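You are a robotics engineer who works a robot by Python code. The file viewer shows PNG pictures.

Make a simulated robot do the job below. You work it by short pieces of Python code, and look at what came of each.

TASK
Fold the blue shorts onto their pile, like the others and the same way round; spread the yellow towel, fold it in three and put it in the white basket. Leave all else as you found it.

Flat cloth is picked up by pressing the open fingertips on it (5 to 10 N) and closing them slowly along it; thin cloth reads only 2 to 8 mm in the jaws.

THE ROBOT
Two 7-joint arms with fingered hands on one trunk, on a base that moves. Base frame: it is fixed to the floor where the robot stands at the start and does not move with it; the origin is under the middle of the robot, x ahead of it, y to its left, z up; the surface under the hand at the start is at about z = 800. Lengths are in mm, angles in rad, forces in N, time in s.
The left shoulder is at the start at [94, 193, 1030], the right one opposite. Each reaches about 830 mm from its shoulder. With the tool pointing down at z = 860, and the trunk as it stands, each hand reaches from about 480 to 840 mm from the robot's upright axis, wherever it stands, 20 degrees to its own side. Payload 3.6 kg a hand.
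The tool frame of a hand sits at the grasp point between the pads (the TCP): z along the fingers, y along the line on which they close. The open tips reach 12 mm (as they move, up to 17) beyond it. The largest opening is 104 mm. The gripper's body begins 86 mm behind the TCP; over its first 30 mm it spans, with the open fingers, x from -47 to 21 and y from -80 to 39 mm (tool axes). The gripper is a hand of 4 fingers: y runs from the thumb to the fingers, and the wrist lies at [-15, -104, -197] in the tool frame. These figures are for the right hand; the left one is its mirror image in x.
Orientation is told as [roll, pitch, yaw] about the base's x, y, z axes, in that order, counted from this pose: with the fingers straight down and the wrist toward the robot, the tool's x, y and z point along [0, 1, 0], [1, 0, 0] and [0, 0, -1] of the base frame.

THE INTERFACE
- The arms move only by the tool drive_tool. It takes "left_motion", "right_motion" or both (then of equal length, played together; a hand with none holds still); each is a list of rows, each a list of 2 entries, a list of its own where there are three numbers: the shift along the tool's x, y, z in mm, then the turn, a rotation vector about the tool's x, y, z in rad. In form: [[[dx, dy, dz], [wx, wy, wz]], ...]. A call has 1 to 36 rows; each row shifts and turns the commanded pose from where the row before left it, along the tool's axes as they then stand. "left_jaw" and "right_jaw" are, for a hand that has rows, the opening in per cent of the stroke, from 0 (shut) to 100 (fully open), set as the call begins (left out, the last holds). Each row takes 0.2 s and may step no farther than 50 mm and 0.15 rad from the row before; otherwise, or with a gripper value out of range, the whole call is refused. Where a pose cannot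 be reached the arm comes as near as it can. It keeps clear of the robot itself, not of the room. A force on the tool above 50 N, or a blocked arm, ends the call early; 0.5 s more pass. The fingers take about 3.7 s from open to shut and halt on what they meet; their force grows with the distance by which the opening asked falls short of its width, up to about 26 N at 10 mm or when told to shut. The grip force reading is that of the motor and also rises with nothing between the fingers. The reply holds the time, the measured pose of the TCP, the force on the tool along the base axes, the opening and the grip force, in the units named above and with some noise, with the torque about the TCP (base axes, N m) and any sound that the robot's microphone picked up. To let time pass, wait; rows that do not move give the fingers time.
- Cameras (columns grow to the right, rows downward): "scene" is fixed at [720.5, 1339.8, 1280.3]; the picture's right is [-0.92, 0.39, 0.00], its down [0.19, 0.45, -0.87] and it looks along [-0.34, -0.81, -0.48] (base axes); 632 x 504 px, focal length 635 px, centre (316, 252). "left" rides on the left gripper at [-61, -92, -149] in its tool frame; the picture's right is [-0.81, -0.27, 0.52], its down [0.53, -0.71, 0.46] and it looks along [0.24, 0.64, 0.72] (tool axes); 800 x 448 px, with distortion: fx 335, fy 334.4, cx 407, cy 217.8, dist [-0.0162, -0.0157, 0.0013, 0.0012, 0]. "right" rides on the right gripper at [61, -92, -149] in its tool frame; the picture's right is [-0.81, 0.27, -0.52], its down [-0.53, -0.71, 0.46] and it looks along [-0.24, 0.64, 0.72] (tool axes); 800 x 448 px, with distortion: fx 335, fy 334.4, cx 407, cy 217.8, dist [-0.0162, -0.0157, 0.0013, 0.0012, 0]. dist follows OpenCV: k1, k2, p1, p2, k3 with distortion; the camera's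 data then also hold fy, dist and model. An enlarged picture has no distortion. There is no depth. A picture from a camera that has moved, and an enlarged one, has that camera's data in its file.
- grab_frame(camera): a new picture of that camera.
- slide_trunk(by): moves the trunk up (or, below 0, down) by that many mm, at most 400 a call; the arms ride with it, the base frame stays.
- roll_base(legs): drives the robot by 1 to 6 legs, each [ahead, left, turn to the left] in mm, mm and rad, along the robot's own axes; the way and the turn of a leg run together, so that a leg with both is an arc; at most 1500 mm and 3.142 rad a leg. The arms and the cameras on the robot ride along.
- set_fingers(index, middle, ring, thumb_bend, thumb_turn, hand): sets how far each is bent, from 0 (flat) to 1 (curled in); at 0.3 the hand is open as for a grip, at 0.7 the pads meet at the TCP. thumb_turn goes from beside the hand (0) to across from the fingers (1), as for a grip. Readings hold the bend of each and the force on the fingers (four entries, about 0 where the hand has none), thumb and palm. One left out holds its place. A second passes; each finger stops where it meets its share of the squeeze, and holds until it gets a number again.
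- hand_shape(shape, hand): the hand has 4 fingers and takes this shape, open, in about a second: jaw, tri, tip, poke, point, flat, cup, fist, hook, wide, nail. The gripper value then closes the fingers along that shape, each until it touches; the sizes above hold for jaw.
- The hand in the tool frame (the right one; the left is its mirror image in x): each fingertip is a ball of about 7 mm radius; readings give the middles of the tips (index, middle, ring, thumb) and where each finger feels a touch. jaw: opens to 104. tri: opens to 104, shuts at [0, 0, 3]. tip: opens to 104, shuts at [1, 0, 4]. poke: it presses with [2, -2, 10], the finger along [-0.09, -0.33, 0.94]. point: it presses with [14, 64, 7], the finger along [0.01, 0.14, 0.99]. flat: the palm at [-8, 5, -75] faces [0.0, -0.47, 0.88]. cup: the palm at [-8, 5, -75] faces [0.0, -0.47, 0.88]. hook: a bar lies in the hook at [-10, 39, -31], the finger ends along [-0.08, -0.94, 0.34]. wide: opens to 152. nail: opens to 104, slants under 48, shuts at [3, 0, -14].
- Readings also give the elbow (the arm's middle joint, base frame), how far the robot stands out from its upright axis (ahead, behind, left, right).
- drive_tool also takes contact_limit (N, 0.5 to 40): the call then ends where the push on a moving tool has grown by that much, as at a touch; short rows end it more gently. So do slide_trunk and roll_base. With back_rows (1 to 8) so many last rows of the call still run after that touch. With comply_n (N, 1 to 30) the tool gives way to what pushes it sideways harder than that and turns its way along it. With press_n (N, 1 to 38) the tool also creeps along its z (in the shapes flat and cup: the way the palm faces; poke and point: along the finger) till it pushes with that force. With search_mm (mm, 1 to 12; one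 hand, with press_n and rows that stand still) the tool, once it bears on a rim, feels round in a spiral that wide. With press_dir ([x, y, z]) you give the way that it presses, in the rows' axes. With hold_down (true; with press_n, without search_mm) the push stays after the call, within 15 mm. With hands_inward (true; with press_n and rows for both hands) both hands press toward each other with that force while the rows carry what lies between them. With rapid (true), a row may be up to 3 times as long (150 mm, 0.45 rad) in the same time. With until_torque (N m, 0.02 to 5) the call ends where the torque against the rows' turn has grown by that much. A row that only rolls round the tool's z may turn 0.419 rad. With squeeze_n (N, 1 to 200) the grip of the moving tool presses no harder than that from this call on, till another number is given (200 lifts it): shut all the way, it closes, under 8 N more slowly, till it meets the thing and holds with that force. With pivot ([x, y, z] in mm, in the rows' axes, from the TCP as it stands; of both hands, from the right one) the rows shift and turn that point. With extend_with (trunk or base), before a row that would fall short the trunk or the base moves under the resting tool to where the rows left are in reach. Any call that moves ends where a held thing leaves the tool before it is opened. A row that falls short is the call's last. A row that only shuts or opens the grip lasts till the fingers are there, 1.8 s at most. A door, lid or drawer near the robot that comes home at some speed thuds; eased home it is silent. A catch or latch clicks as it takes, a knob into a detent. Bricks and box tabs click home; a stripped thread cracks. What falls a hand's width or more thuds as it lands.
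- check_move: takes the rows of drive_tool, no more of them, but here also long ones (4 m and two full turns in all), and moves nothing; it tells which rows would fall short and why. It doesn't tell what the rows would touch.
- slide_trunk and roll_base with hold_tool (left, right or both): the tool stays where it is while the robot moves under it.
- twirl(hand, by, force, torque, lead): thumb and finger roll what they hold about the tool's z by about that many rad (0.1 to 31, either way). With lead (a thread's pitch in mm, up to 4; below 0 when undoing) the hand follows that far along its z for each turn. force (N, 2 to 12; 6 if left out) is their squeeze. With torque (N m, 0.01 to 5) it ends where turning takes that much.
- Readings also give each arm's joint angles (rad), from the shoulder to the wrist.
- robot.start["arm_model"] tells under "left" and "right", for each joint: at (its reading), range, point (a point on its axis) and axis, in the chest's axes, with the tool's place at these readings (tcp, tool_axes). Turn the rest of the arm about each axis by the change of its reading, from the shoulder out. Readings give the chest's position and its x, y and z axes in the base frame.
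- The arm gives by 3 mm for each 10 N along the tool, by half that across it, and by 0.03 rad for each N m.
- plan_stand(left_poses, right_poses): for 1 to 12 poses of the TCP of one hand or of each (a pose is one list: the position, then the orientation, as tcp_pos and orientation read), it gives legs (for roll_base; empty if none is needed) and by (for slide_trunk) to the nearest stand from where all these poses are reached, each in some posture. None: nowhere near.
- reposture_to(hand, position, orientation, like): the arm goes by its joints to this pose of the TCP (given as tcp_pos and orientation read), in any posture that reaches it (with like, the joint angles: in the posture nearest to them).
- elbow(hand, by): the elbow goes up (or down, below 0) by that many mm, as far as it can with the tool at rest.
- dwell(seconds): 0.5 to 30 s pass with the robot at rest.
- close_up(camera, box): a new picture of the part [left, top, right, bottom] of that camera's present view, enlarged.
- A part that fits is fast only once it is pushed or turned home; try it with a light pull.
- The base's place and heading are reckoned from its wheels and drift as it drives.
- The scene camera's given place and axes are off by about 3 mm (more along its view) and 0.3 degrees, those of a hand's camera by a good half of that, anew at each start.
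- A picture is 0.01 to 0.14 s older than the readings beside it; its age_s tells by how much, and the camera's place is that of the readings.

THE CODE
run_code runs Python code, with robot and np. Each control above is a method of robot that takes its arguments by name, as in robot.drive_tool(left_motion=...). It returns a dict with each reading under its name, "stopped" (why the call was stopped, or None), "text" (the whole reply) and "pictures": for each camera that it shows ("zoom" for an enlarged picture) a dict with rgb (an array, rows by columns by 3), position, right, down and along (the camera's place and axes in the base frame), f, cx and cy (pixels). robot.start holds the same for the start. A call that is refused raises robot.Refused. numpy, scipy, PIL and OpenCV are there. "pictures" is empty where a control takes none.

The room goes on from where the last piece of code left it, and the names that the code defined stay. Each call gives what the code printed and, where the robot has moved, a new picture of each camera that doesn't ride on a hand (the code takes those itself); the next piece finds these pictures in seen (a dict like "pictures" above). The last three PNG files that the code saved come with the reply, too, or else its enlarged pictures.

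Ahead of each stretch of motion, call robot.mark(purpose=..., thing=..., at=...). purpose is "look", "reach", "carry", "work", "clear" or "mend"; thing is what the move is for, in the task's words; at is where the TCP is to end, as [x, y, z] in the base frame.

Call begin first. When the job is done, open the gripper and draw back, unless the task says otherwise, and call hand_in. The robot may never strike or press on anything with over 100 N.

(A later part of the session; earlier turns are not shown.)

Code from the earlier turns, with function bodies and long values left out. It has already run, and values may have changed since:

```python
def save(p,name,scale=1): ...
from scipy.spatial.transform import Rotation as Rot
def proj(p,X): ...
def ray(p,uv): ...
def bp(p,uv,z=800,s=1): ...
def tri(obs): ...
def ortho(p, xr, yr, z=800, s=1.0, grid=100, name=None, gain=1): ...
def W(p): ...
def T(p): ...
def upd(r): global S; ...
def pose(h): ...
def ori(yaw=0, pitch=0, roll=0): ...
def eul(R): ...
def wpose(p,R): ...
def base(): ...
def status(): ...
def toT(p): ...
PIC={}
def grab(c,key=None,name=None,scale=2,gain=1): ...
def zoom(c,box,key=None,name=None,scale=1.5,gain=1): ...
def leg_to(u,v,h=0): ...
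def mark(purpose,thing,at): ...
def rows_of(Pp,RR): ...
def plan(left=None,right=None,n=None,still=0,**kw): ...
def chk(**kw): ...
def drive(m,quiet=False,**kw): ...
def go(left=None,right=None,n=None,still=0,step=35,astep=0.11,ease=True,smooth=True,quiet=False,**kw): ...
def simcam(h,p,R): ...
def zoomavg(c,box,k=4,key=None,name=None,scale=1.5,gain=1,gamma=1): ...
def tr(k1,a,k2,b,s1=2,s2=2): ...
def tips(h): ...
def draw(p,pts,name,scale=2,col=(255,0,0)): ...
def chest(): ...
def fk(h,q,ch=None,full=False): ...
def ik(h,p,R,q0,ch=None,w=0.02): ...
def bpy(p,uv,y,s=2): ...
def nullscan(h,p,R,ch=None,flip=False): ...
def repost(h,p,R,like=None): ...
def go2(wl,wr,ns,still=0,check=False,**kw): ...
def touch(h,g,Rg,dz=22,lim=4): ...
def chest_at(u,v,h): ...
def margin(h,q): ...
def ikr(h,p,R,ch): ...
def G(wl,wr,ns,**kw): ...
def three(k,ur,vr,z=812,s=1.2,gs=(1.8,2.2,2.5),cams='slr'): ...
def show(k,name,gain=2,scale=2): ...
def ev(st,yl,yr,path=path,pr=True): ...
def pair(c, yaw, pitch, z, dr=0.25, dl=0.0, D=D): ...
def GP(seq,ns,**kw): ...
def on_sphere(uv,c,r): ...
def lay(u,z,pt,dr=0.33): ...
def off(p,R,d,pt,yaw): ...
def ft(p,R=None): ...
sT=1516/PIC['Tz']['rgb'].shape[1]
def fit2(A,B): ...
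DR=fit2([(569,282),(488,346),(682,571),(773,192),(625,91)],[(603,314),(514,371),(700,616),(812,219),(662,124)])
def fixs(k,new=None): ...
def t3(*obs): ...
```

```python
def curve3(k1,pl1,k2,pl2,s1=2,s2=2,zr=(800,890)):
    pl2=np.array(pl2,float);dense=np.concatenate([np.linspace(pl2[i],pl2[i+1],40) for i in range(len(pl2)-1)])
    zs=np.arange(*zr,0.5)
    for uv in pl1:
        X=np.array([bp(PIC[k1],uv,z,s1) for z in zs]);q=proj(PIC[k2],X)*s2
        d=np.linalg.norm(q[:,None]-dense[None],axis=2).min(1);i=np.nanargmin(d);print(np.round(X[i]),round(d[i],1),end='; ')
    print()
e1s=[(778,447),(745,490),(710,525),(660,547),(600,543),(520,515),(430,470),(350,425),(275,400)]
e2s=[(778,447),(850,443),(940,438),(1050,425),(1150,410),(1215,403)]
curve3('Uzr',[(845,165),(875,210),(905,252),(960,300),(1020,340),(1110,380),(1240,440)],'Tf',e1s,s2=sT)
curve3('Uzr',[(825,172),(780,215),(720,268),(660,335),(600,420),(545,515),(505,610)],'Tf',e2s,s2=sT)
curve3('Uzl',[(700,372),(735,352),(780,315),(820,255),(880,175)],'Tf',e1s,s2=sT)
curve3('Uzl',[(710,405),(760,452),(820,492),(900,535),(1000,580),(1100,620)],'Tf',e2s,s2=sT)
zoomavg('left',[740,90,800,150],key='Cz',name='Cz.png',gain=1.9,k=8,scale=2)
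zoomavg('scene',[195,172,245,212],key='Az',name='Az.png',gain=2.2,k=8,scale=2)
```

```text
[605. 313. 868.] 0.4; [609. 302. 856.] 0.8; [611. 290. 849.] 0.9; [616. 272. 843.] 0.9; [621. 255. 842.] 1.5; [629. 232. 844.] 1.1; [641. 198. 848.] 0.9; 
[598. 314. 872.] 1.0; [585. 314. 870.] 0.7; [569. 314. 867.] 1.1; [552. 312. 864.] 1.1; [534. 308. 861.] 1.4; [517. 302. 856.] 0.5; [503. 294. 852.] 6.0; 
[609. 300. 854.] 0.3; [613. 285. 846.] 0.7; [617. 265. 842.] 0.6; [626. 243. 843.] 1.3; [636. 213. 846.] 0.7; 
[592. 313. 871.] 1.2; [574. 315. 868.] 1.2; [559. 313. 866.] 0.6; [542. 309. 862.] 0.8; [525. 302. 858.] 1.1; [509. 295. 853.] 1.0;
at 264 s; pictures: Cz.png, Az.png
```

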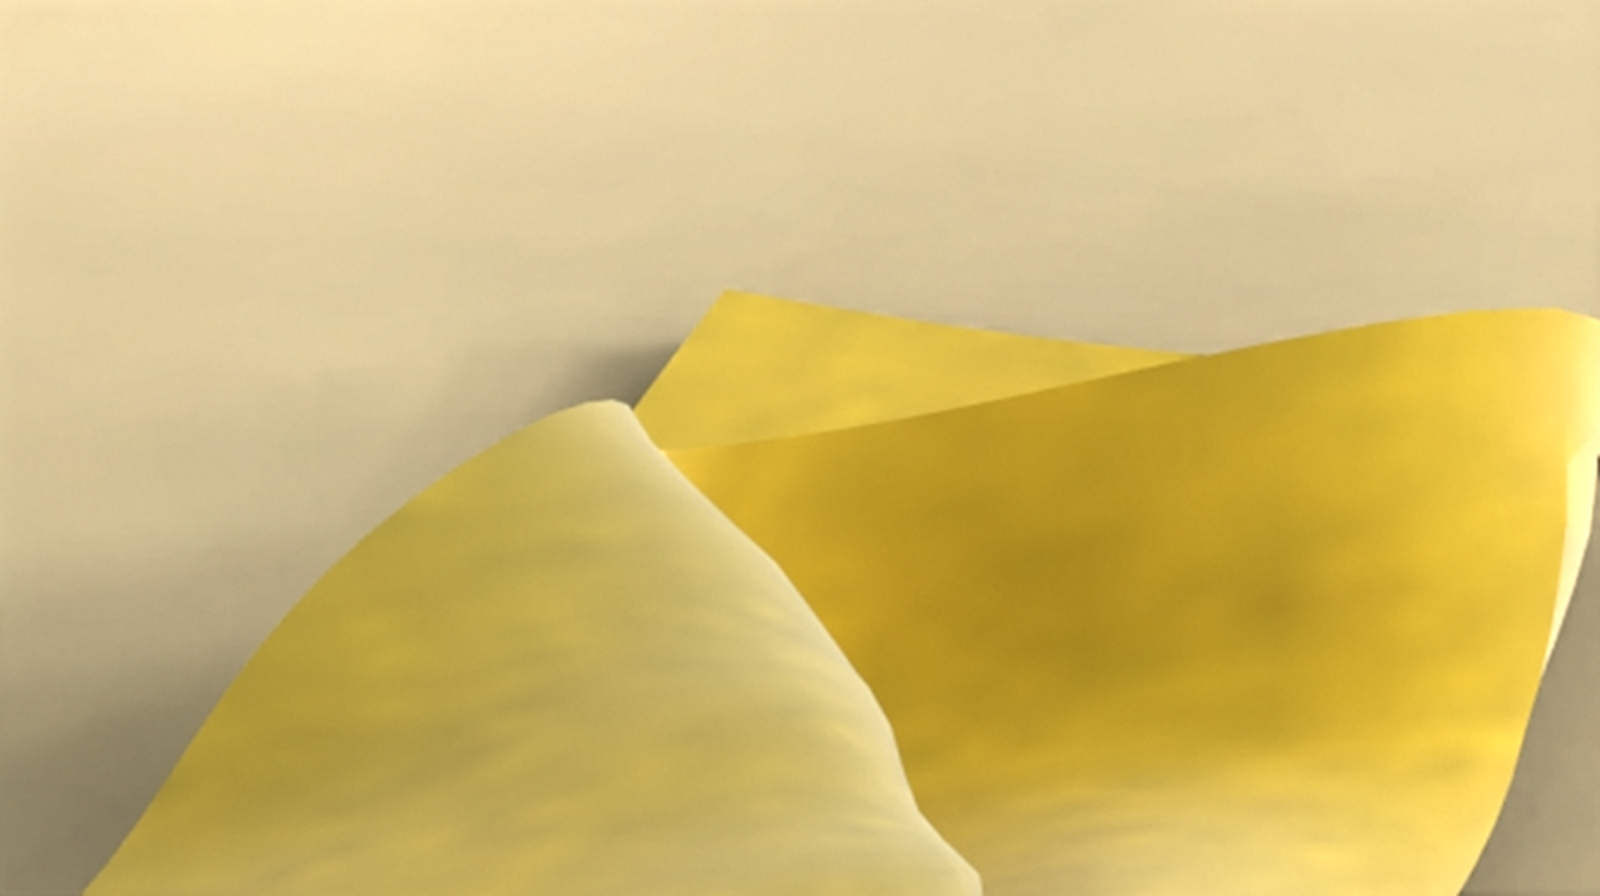

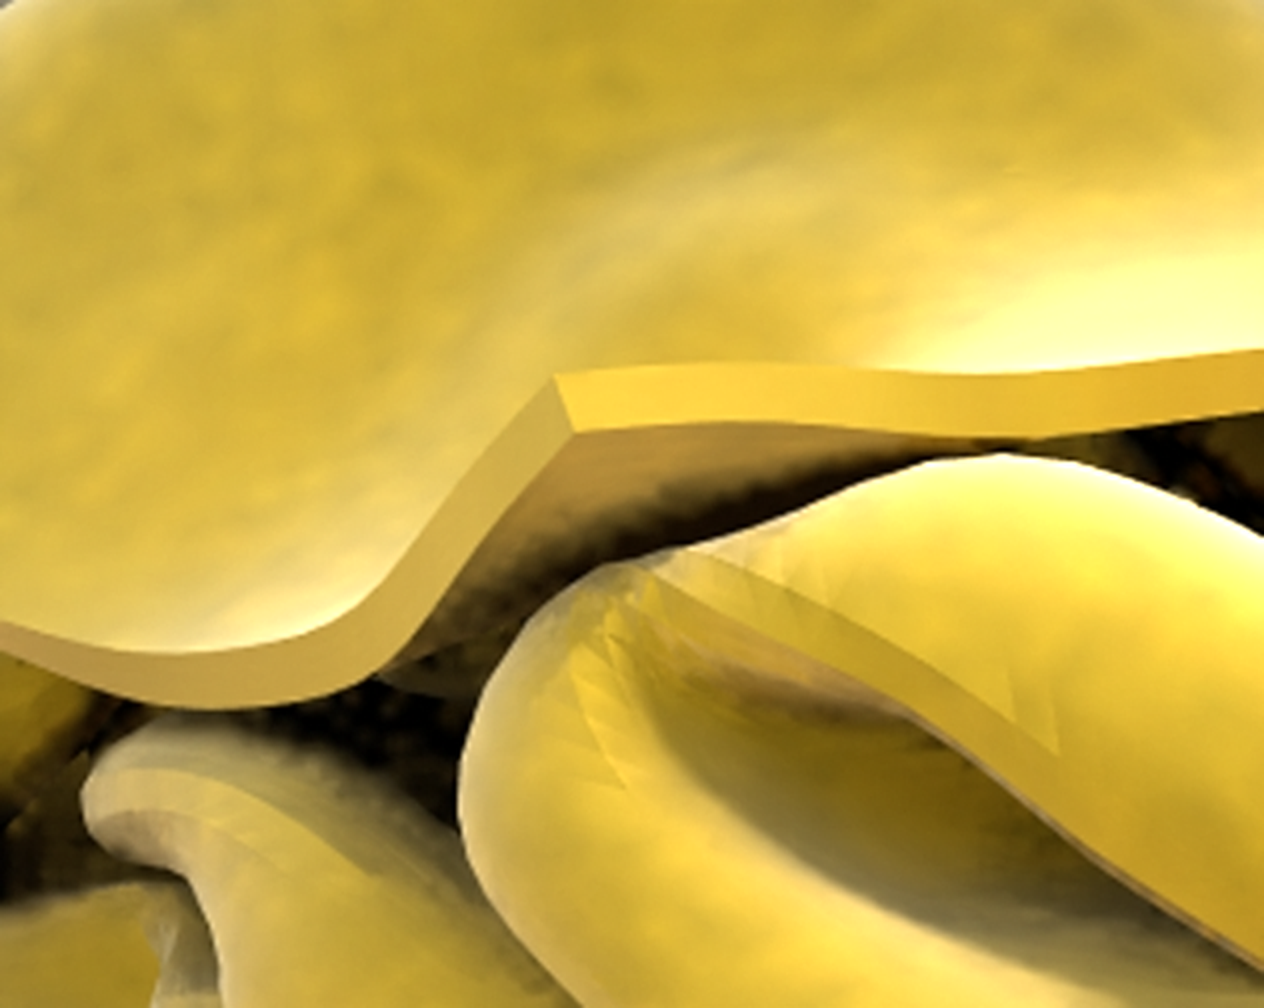

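```python
RA=ori(-1.35,-0.35,0);th=np.array([0,-20,3.])
def tA(p): return (np.array(p,float)-RA@th,RA)
wl=[(np.array([600,400,985.]),ori(-0.8,-0.25)),tA((617,336,895)),tA((618,321,852))]
wr=[((585,150,1000),ori(0.05,0)),((630,80,970),ori(-0.25,0.05)),((640,70,960),ori(-0.3,0.05))]
mark('reach','yellow towel',tA((592,314,847))[0])
print(np.round(wl[-1][0]))
r=G(wl,wr,[7,6,3],left_jaw=25,right_jaw=40)
print(np.round(tips('left')))
zoomavg('scene',[170,130,290,226],key='Az',name='Az.png',gain=2.0,k=4,scale=2)
grab('left','V_l','V_l.png',gain=1.7);grab('right','V_r','V_r.png',gain=1.9)
```

```text
[622. 304. 862.]
t 267.5 stopped None base [8.80600e+00 1.96001e+02 1.60000e-02] trunk [-329.0, 207.0]
left [622.1 302.8 861. ] rpy [-0.003 -0.349 -1.35 ] F [0.6 0.4 0.3] w 26.6 gf 0.1 ff [0.0, 0.0, 0.1, 0.1, 0.1, 0.1] elb [325. 528. 946.] q [ 1.49  0.5  -0.58  1.22  1.64 -1.34 -1.03]
right [640.2  69.9 960.3] rpy [ 0.002  0.049 -0.297] F [-0.  -0.1  0.2] w 40.7 gf 0.0 ff [0.0, 0.0, 0.0, 0.1, 0.1, 0.0] elb [ 373. -139. 1089.] q [ 2.08  0.58 -1.27  1.59  0.95 -1.64  1.21]
[[620. 282. 864.]
 [637. 286. 864.]
 [654. 289. 868.]
 [618. 321. 851.]]
at 267 s; pictures: scene, Az.png, V_l.png, V_r.png
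```

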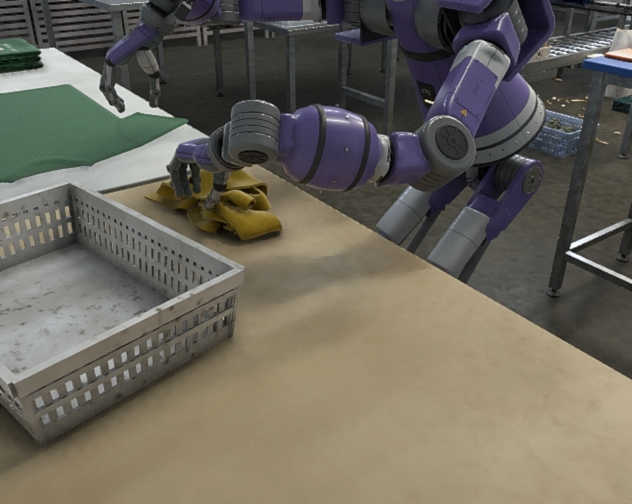

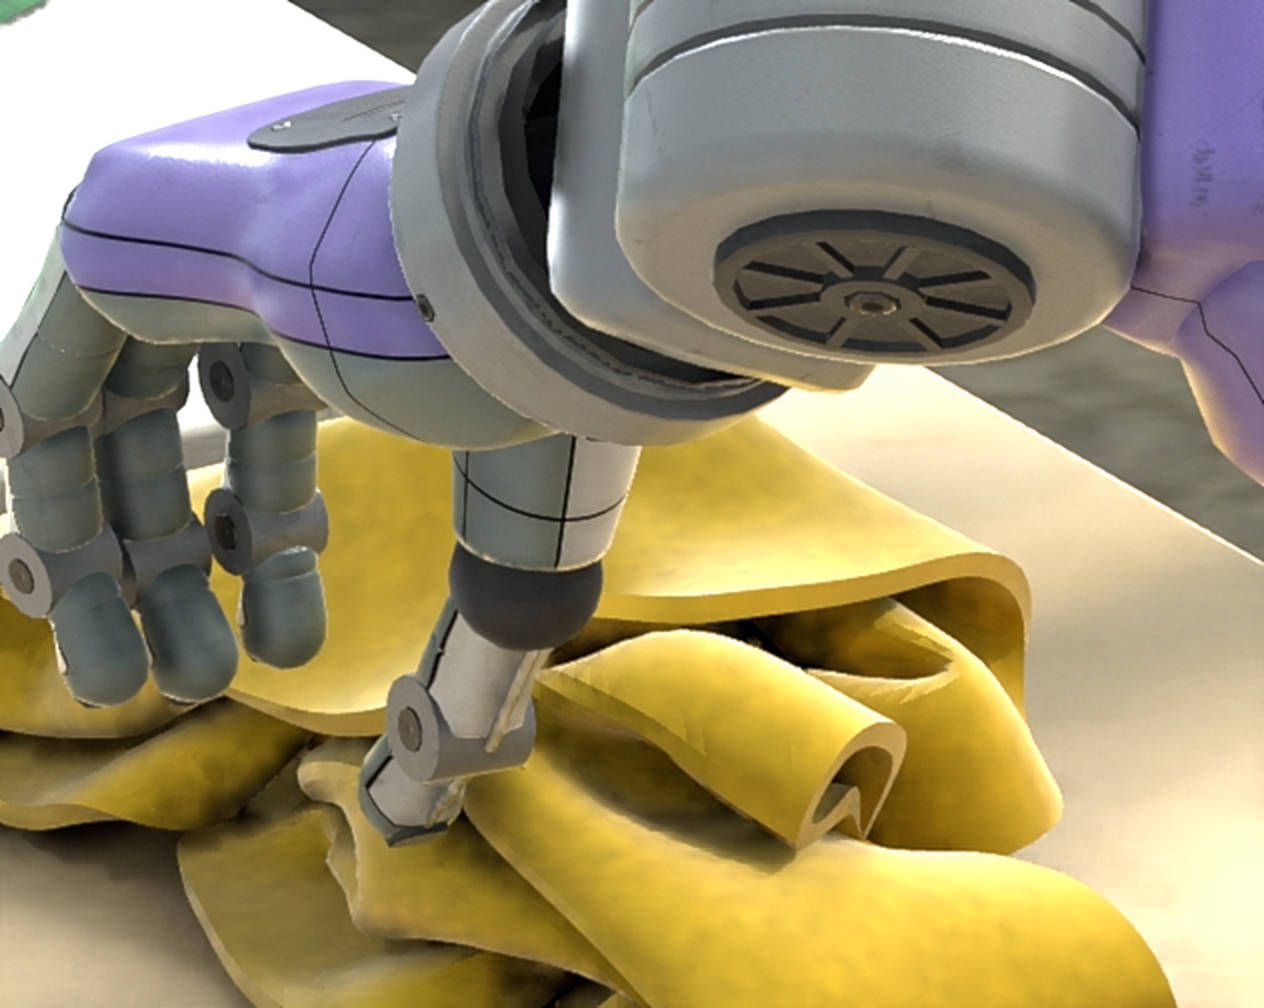

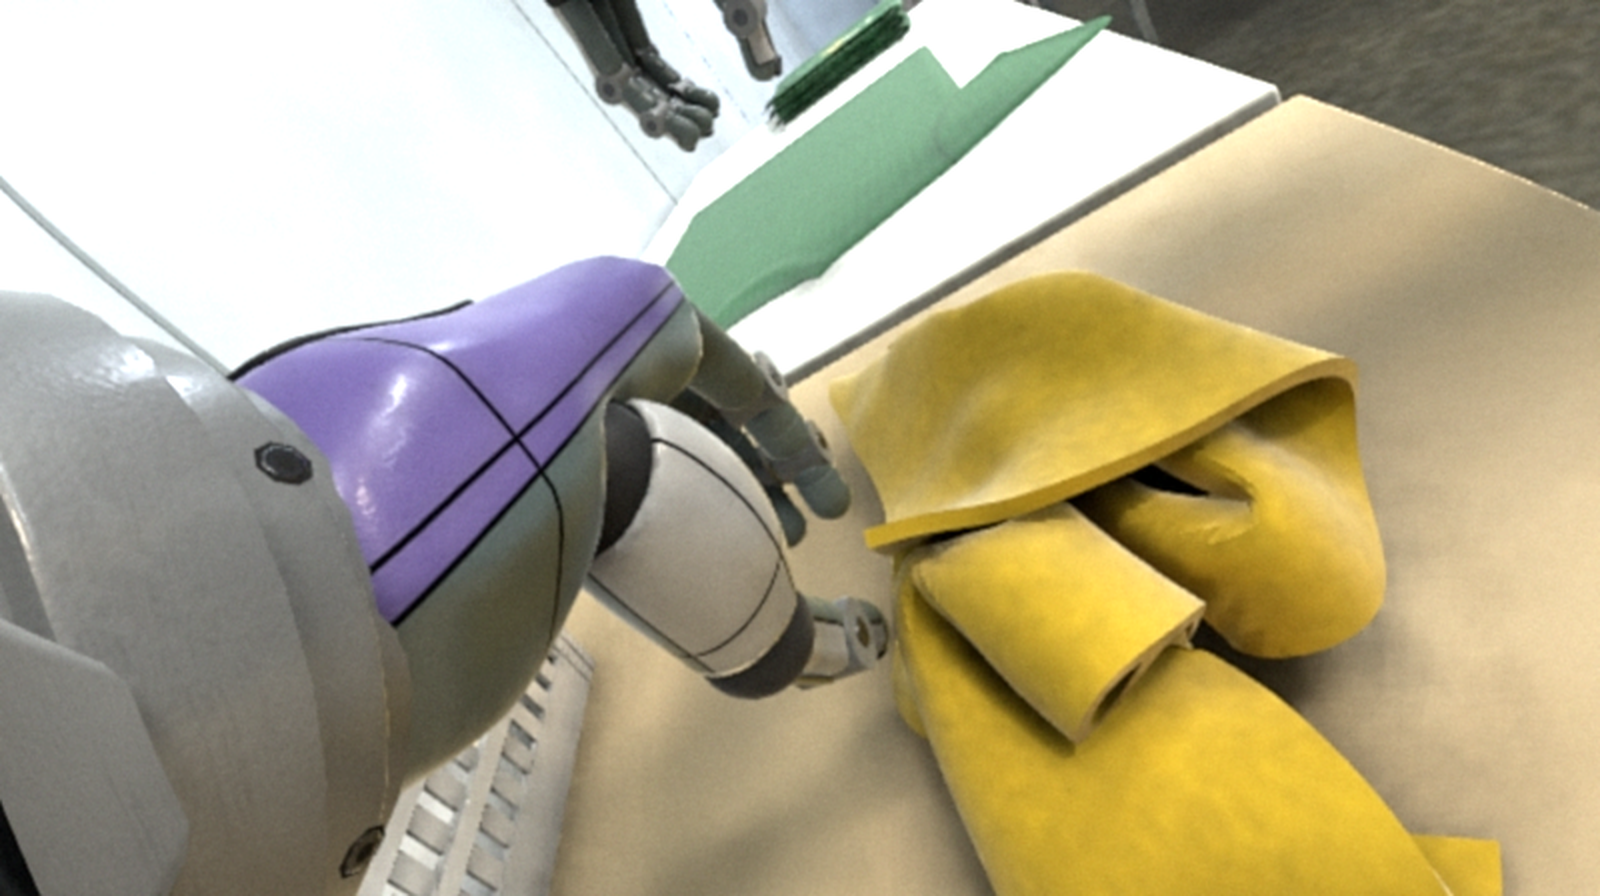

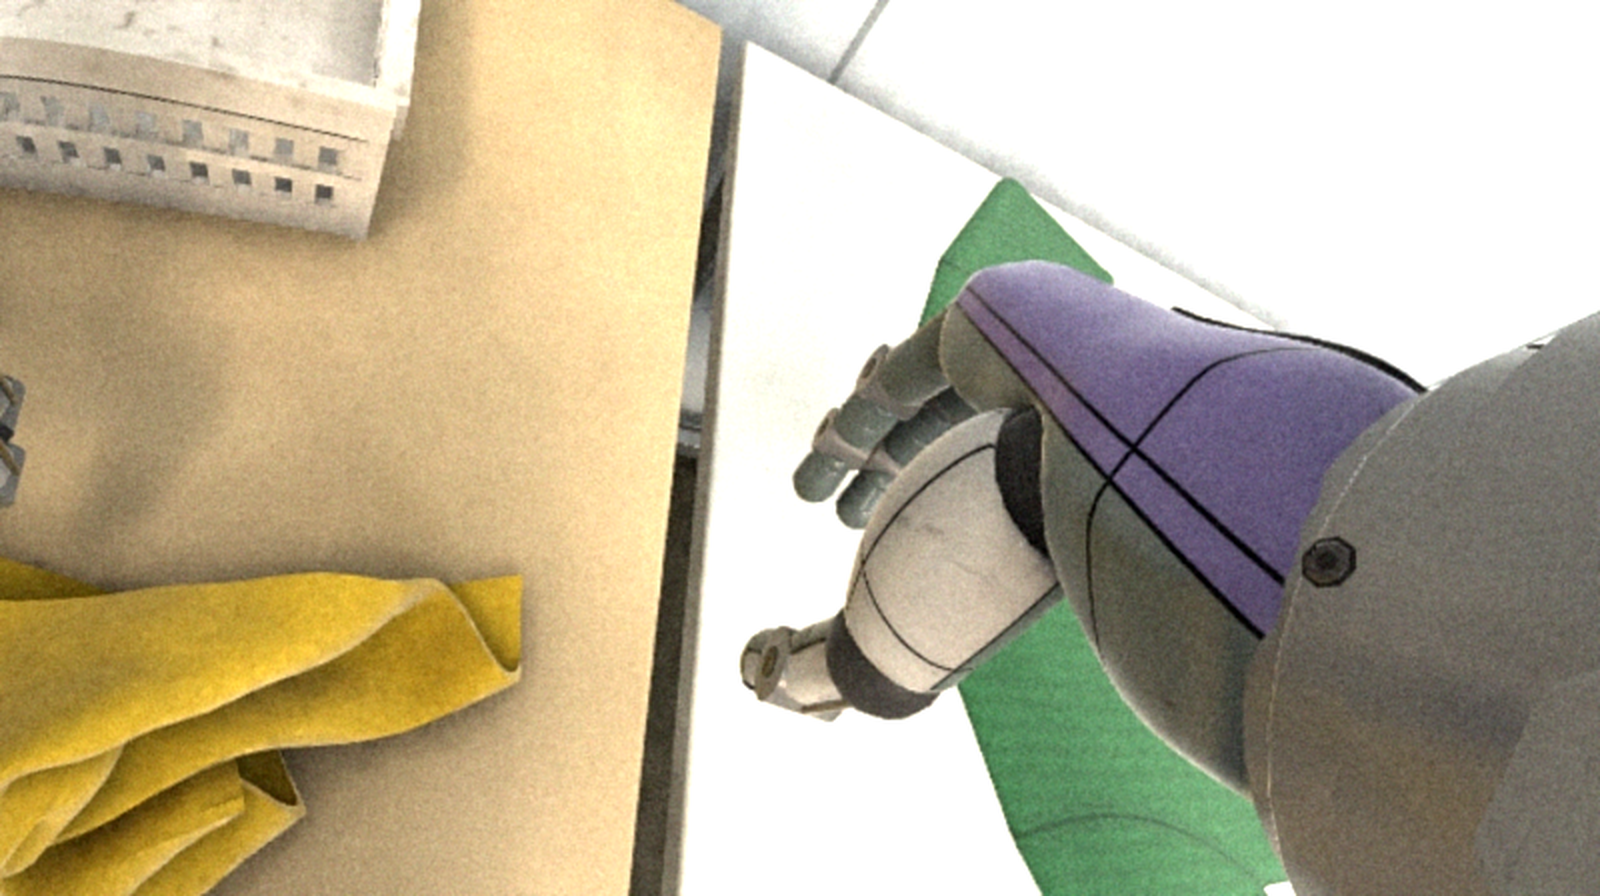

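```python
print(t3(('V_l',(865,530),2),('Uzr',(833,153),2),('Uzl',(670,385),2)))
print('B',t3(('V_r',(521,576),2),('Uzl',(1008,65),2)))
r=G([tA((608,315,849)),tA((591,313,849))],None,[2,3])
zoomavg('left',[360,220,540,340],key='Az',name='Az.png',gain=1.9,k=4,scale=2)
```

```text
([598.0, 317.0, 879.0], [1.4, 0.8, 1.9])
B ([667.0, 126.0, 803.0], [1.0, 1.0])
t 268.9 stopped None base [8.80600e+00 1.96001e+02 1.60000e-02] trunk [-329.0, 207.0]
left [595.3 296.3 859.4] rpy [-0.002 -0.349 -1.348] F [0.7 0.3 0.3] w 27.0 gf 0.0 ff [0.0, 0.0, 0.0, 0.0, 0.0, 0.1] elb [307. 542. 932.] q [ 1.41  0.55 -0.56  1.39  1.63 -1.31 -0.95]
right [640.2  69.9 960.2] rpy [ 0.004  0.049 -0.297] F [-0.  -0.2  0.1] w 40.7 gf 0.0 ff [0.0, 0.0, 0.0, 0.1, 0.0, 0.0] elb [ 373. -139. 1089.] q [ 2.08  0.58 -1.27  1.59  0.95 -1.64  1.21]
at 269 s; pictures: scene, Az.png
```

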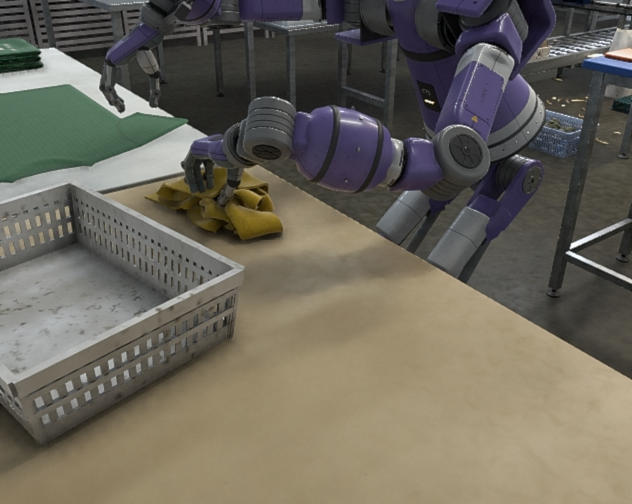

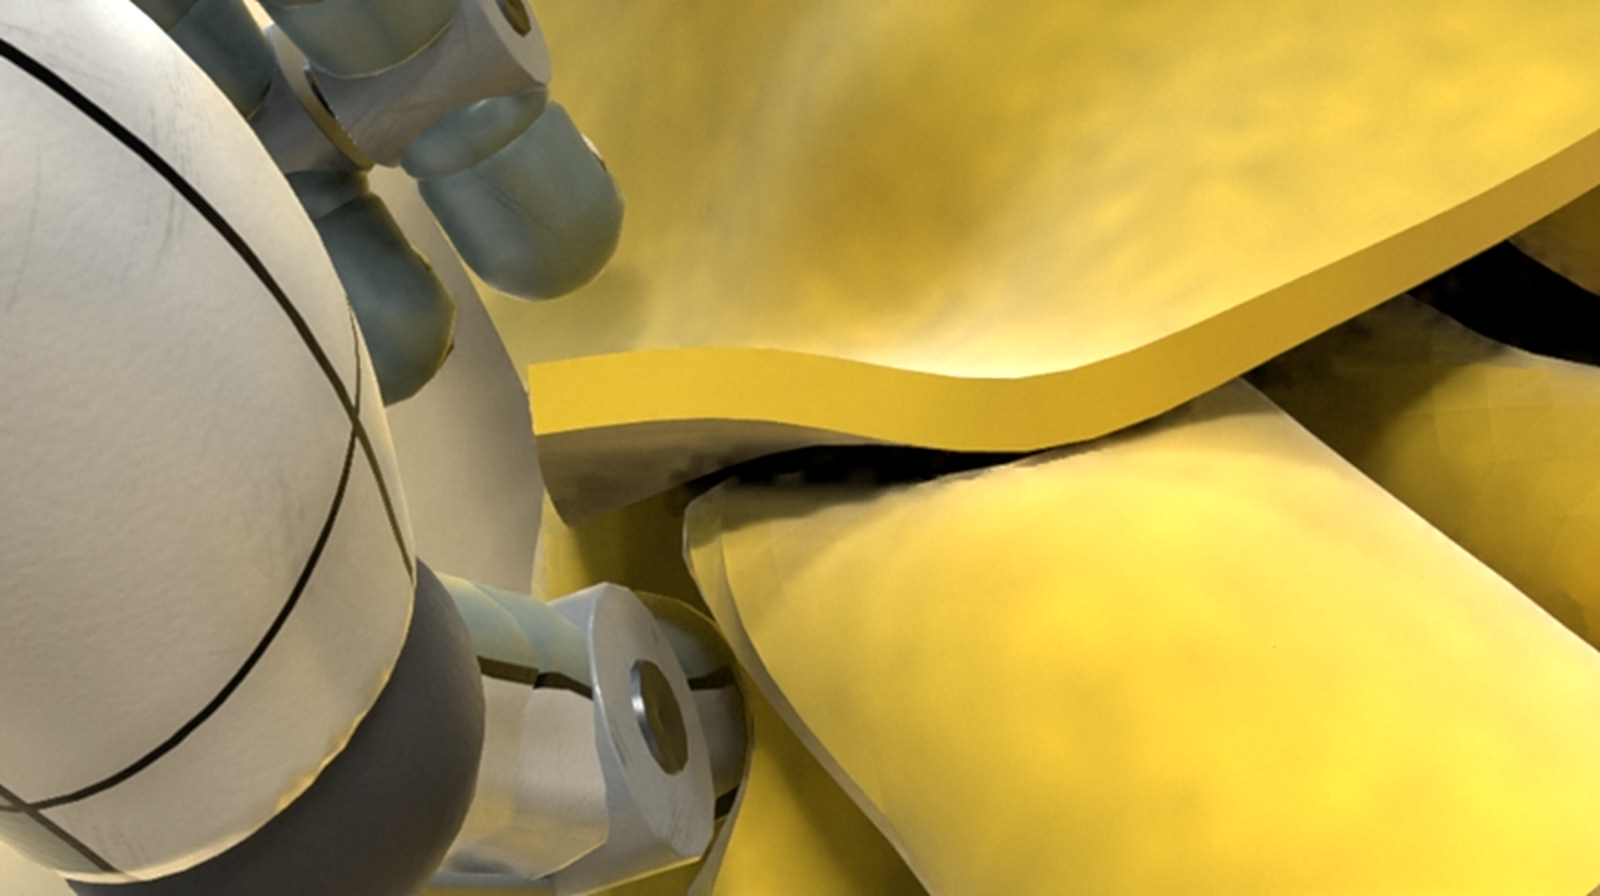

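```python
zoomavg('scene',[190,160,270,224],key='Az2',name='Az2.png',gain=2.2,k=4,scale=2);fixs('Az2')
print(np.round(tips('left')))
for z in (865,870,875): print(np.round(bp(PIC['Az'],(530,368),z,2)),np.round(bp(PIC['Az'],(1000,380),z,2)))
for z in (840,845,850): print(np.round(bp(PIC['Az'],(570,525),z,2)),np.round(bp(PIC['Az'],(460,260),z,2)))
print(np.round(proj(PIC['Az2'],tips('left'))*2),np.round(proj(PIC['Az'],tips('left'))*2))
```

```text
[[594. 276. 863.]
 [611. 279. 862.]
 [627. 283. 867.]
 [591. 315. 849.]]
[591. 292. 865.] [554. 310. 865.]
[587. 298. 870.] [552. 315. 870.]
[583. 304. 875.] [550. 320. 875.]
[606. 282. 840.] [622. 243. 840.]
[602. 288. 845.] [618. 250. 845.]
[598. 293. 850.] [613. 256. 850.]
[[339. 387.]
 [206. 432.]
 [ 72. 441.]
 [530. 622.]] [[539. 247.]
 [364. 353.]
 [166. 424.]
 [631. 757.]]
at 269 s; pictures: Az2.png
```

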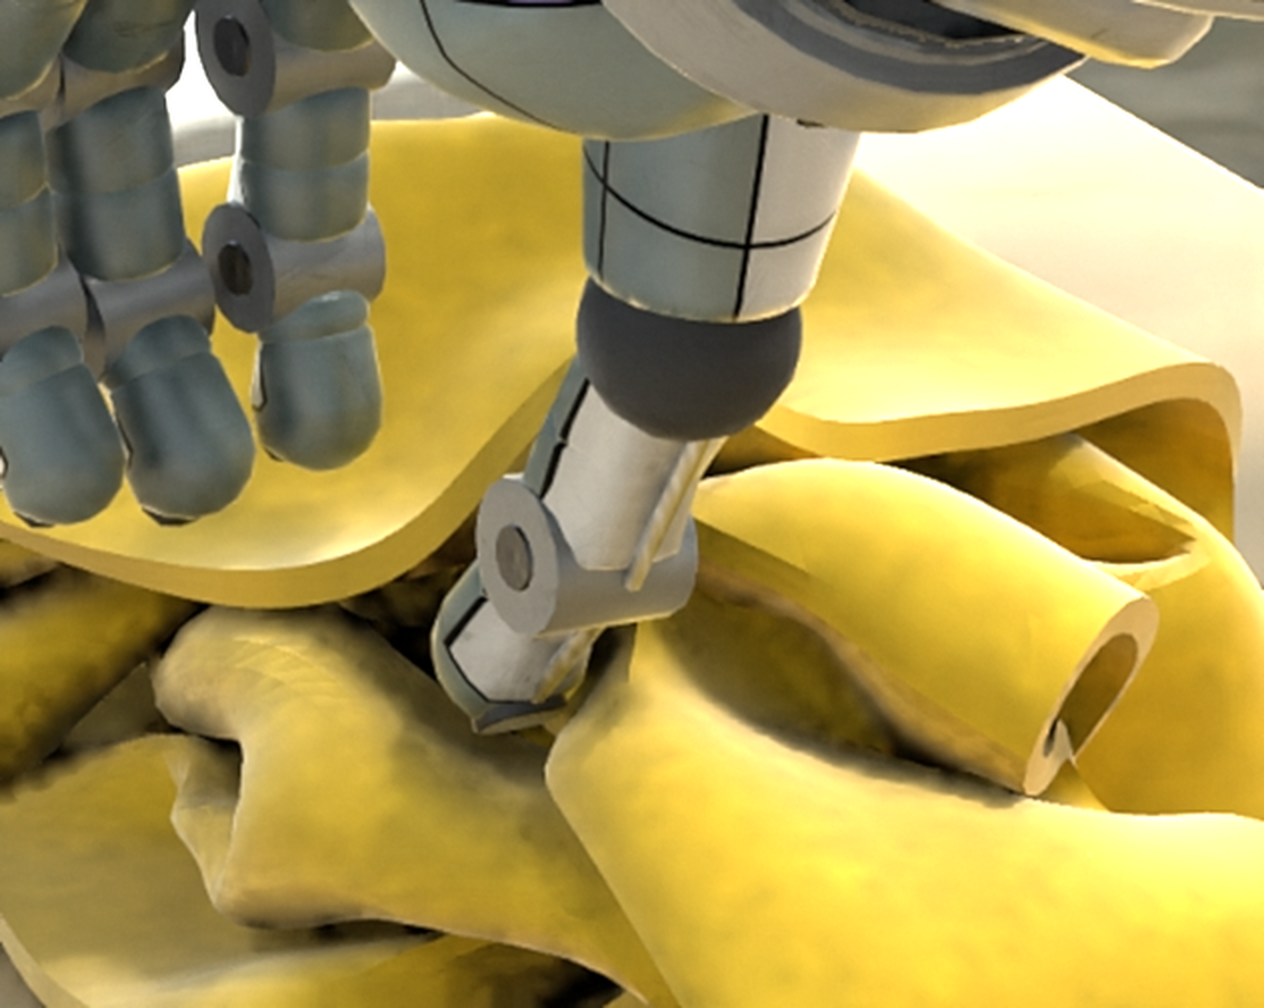

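```python
mark('reach','yellow towel',tA((578,298,851))[0])
r=G([tA((588,302,850)),tA((577,297,851))],None,[2,2])
zoomavg('left',[360,220,540,340],key='Az',name='Az.png',gain=1.9,k=2,scale=2)
for z in (865,870,875): print(np.round(bp(PIC['Az'],(530,368),z,2)))
```

```text
t 270.0 stopped None base [8.70800e+00 1.96022e+02 1.60000e-02] trunk [-329.0, 207.0]
left [580.3 279.3 860.6] rpy [ 0.005 -0.354 -1.351] F [0.8 0.2 0. ] w 27.0 gf 0.0 ff [0.0, 0.1, 0.0, 0.0, 0.1, 0.0] elb [300. 547. 928.] q [ 1.38  0.57 -0.59  1.49  1.62 -1.25 -0.88]
right [640.1  70.  960.4] rpy [ 0.004  0.049 -0.297] F [-0.2 -0.3  0. ] w 40.7 gf 0.0 ff [0.0, 0.1, 0.1, 0.0, 0.1, 0.0] elb [ 374. -139. 1088.] q [ 2.08  0.58 -1.27  1.59  0.95 -1.65  1.21]
[577. 273. 865.]
[573. 279. 870.]
[569. 285. 875.]
at 270 s; pictures: scene, Az.png
```

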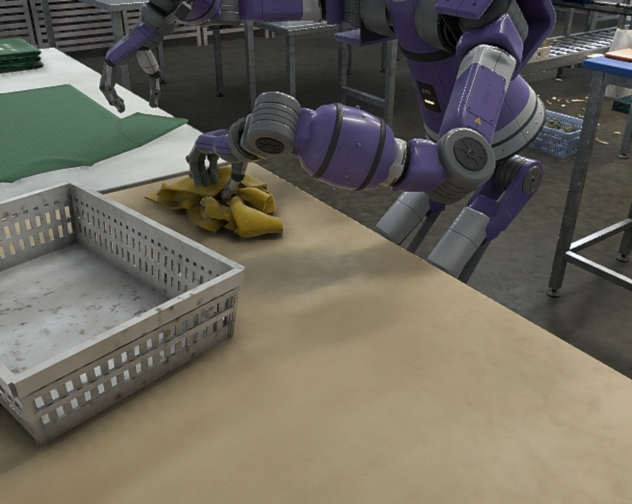

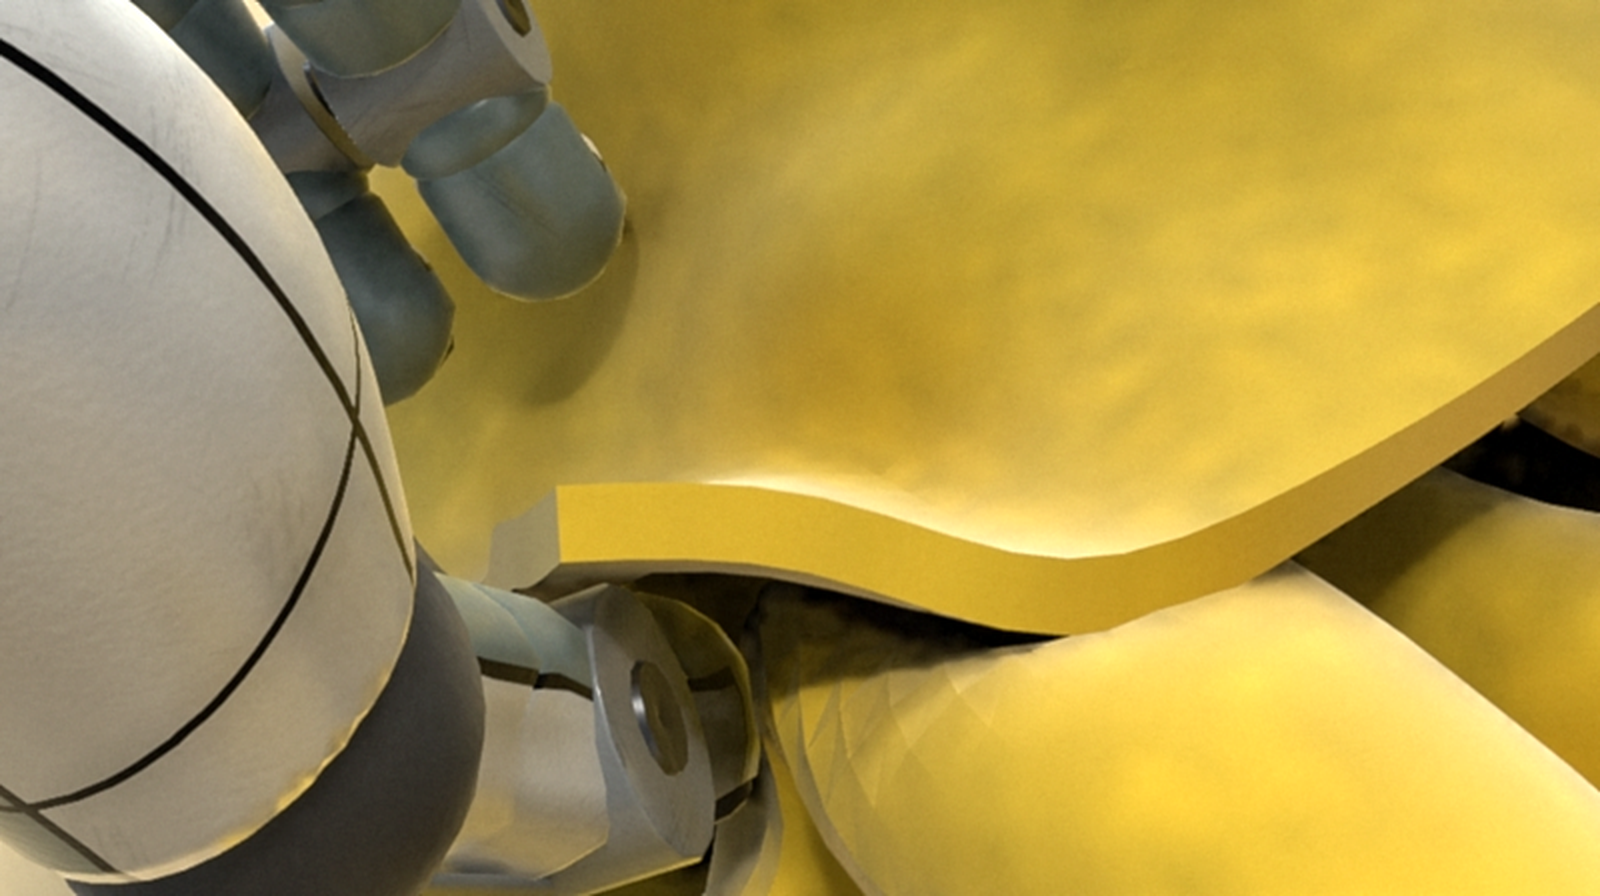

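```python
RA=ori(-1.6,-0.35,0)
mark('reach','yellow towel',tA((569,287,857))[0])
r=G([tA((575,290,856)),tA((568,287,857))],None,[2,2],still=1,left_jaw=0)
print(np.round(tips('left')))
zoomavg('left',[360,220,540,340],key='Az',name='Az.png',gain=1.9,k=2,scale=2)
zoomavg('scene',[190,160,270,224],key='Az2',name='Az2.png',gain=2.2,k=4,scale=2);
```

```text
t 271.5 stopped None base [8.80600e+00 1.96001e+02 1.60000e-02] trunk [-329.0, 207.0]
left [568.3 269.5 866.4] rpy [ 0.    -0.351 -1.598] F [0.6 0.5 0. ] w 0.0 gf 0.1 ff [0.1, 0.1, 0.0, 0.1, 0.0, 0.1] elb [324. 526. 940.] q [ 1.48  0.49 -0.62  1.33  1.73 -1.45 -1.08]
right [640.3  69.9 960.1] rpy [ 0.004  0.049 -0.297] F [0. 0. 0.] w 40.7 gf 0.0 ff [0.0, 0.0, 0.0, 0.1, 0.0, 0.0] elb [ 374. -139. 1088.] q [ 2.08  0.58 -1.27  1.59  0.95 -1.65  1.21]
[[562. 259. 865.]
 [579. 263. 863.]
 [596. 263. 869.]
 [569. 277. 860.]]
at 272 s; pictures: scene, Az.png, Az2.png
```

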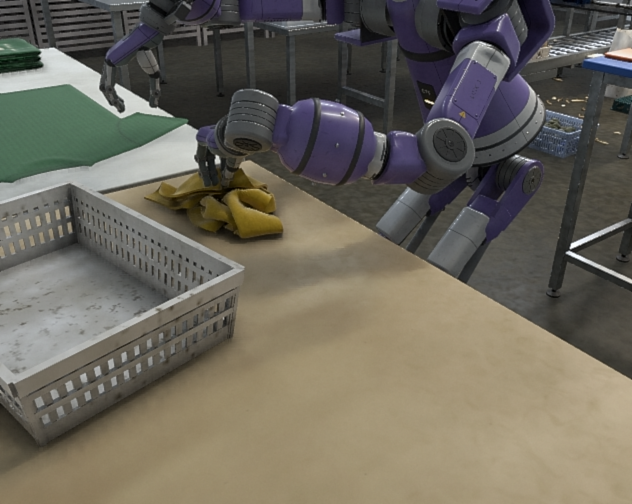

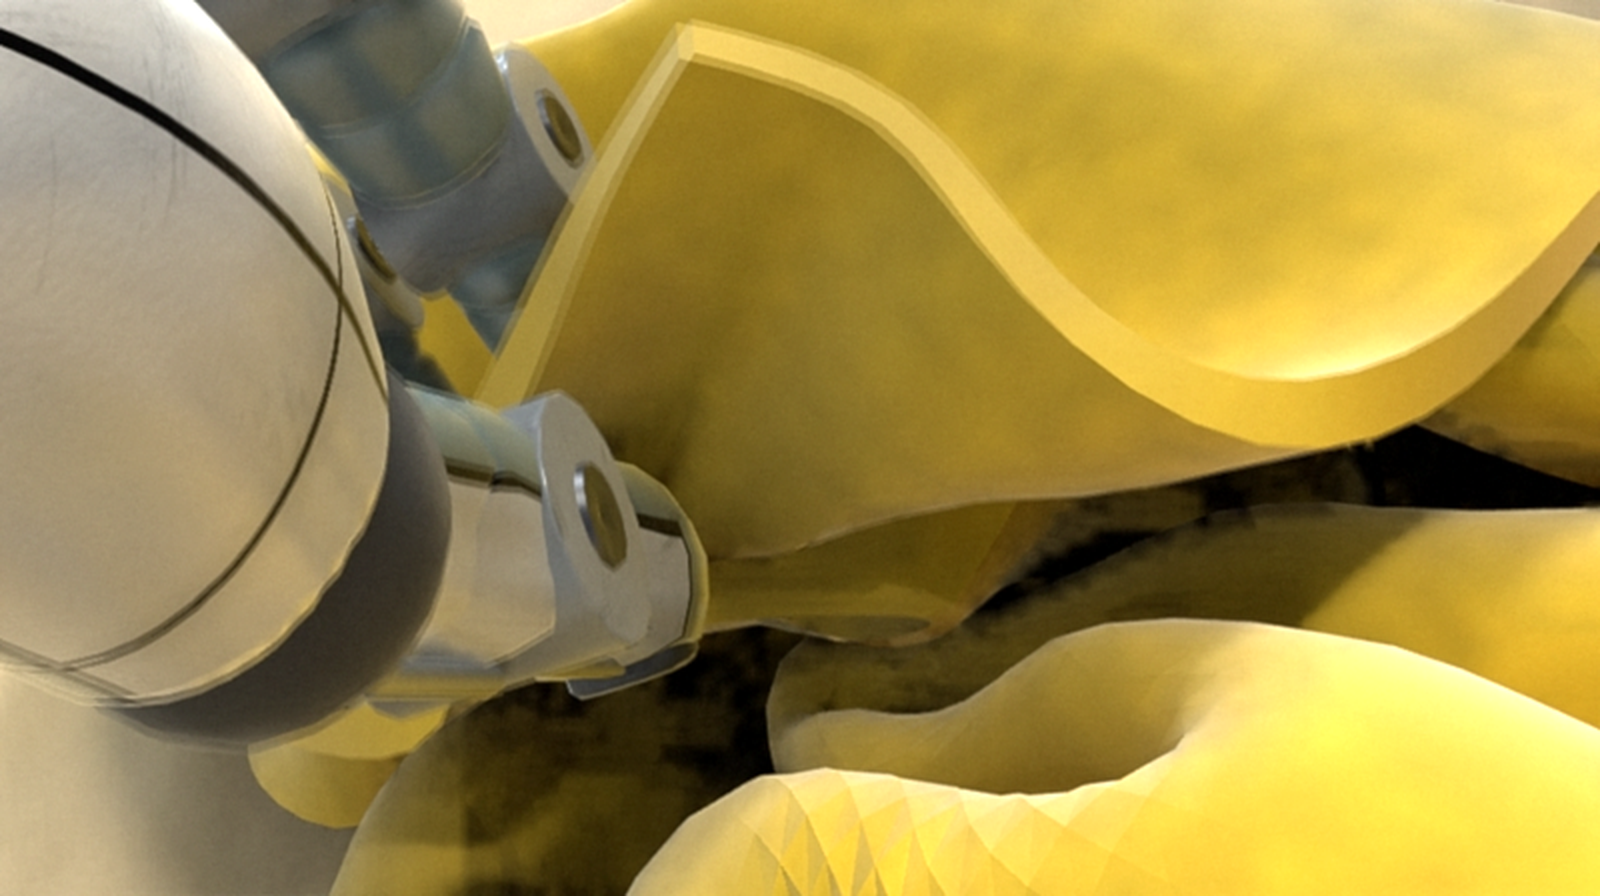

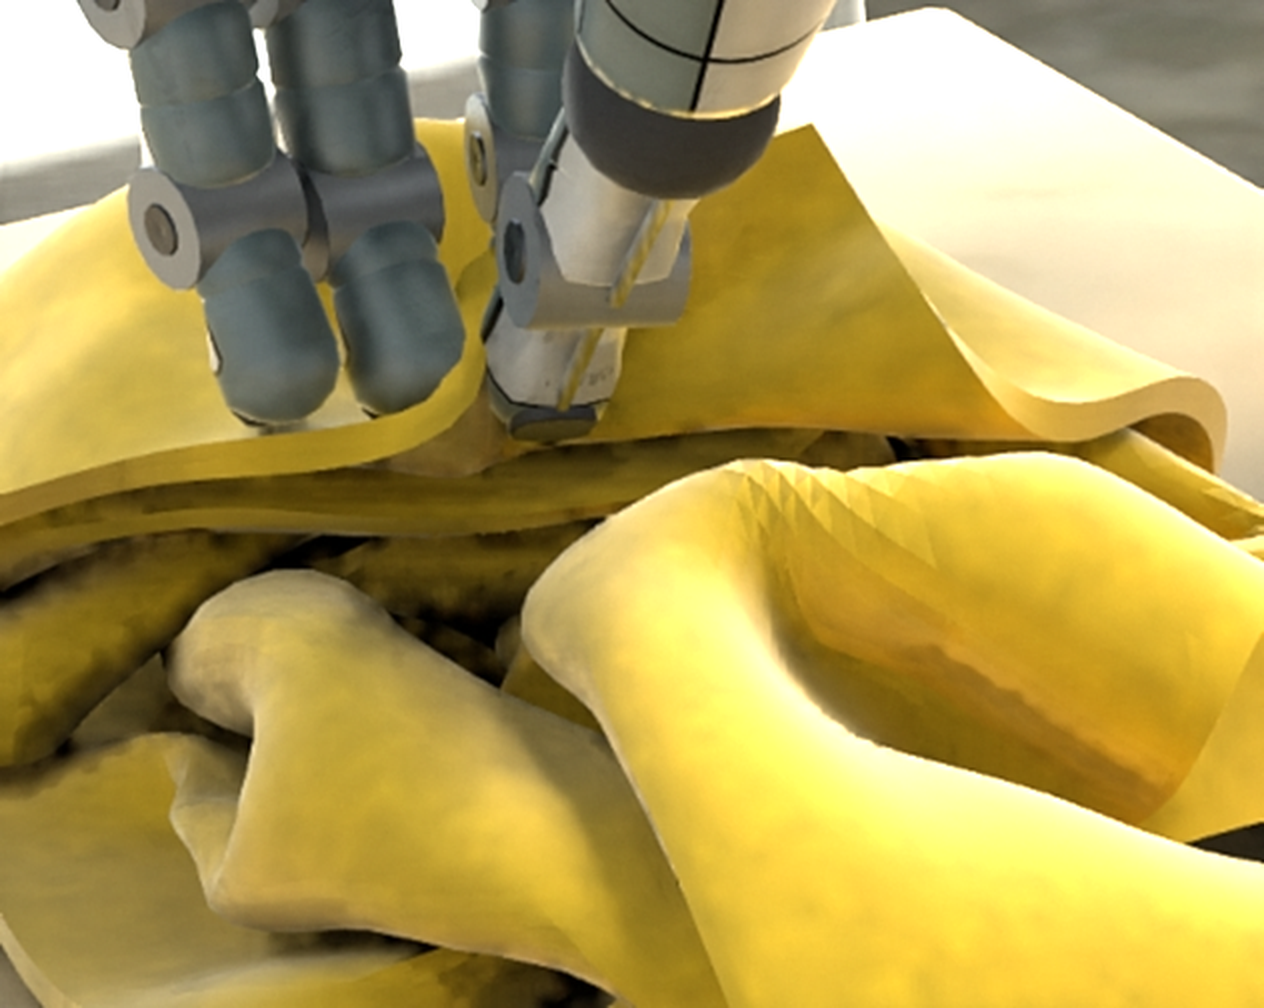

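```python
mark('work','yellow towel',[548,262,975])
r=G([((564,268,900),ori(-1.58,-0.4)),((548,262,975),ori(-1.45,-0.55))],None,[3,4])
grab('left','V_l','V_l.png',gain=1.7);grab('right','V_r','V_r.png',gain=1.9)
zoomavg('scene',[120,90,320,250],key='Az2',name='Az2.png',gain=1.8,k=3,scale=2);fixs('Az2');
```

```text
t 274.2 stopped None base [8.80600e+00 1.96001e+02 1.60000e-02] trunk [-329.0, 207.0]
left [547.5 262.  975.1] rpy [-0.004 -0.546 -1.449] F [0.7 0.4 0. ] w 0.0 gf 25.5 ff [0.1, 0.0, 0.0, 0.0, 0.0, 0.0] elb [309. 555. 947.] q [ 1.45  0.58 -0.48  1.62  1.82 -1.32 -0.78]
right [640.2  69.8 960.1] rpy [ 0.004  0.049 -0.297] F [ 0.1 -0.   0. ] w 40.7 gf 0.1 ff [0.0, 0.1, 0.0, 0.0, 0.0, 0.0] elb [ 374. -139. 1088.] q [ 2.08  0.58 -1.27  1.59  0.95 -1.65  1.21]
at 275 s; pictures: scene, V_l.png, V_r.png, Az2.png
```

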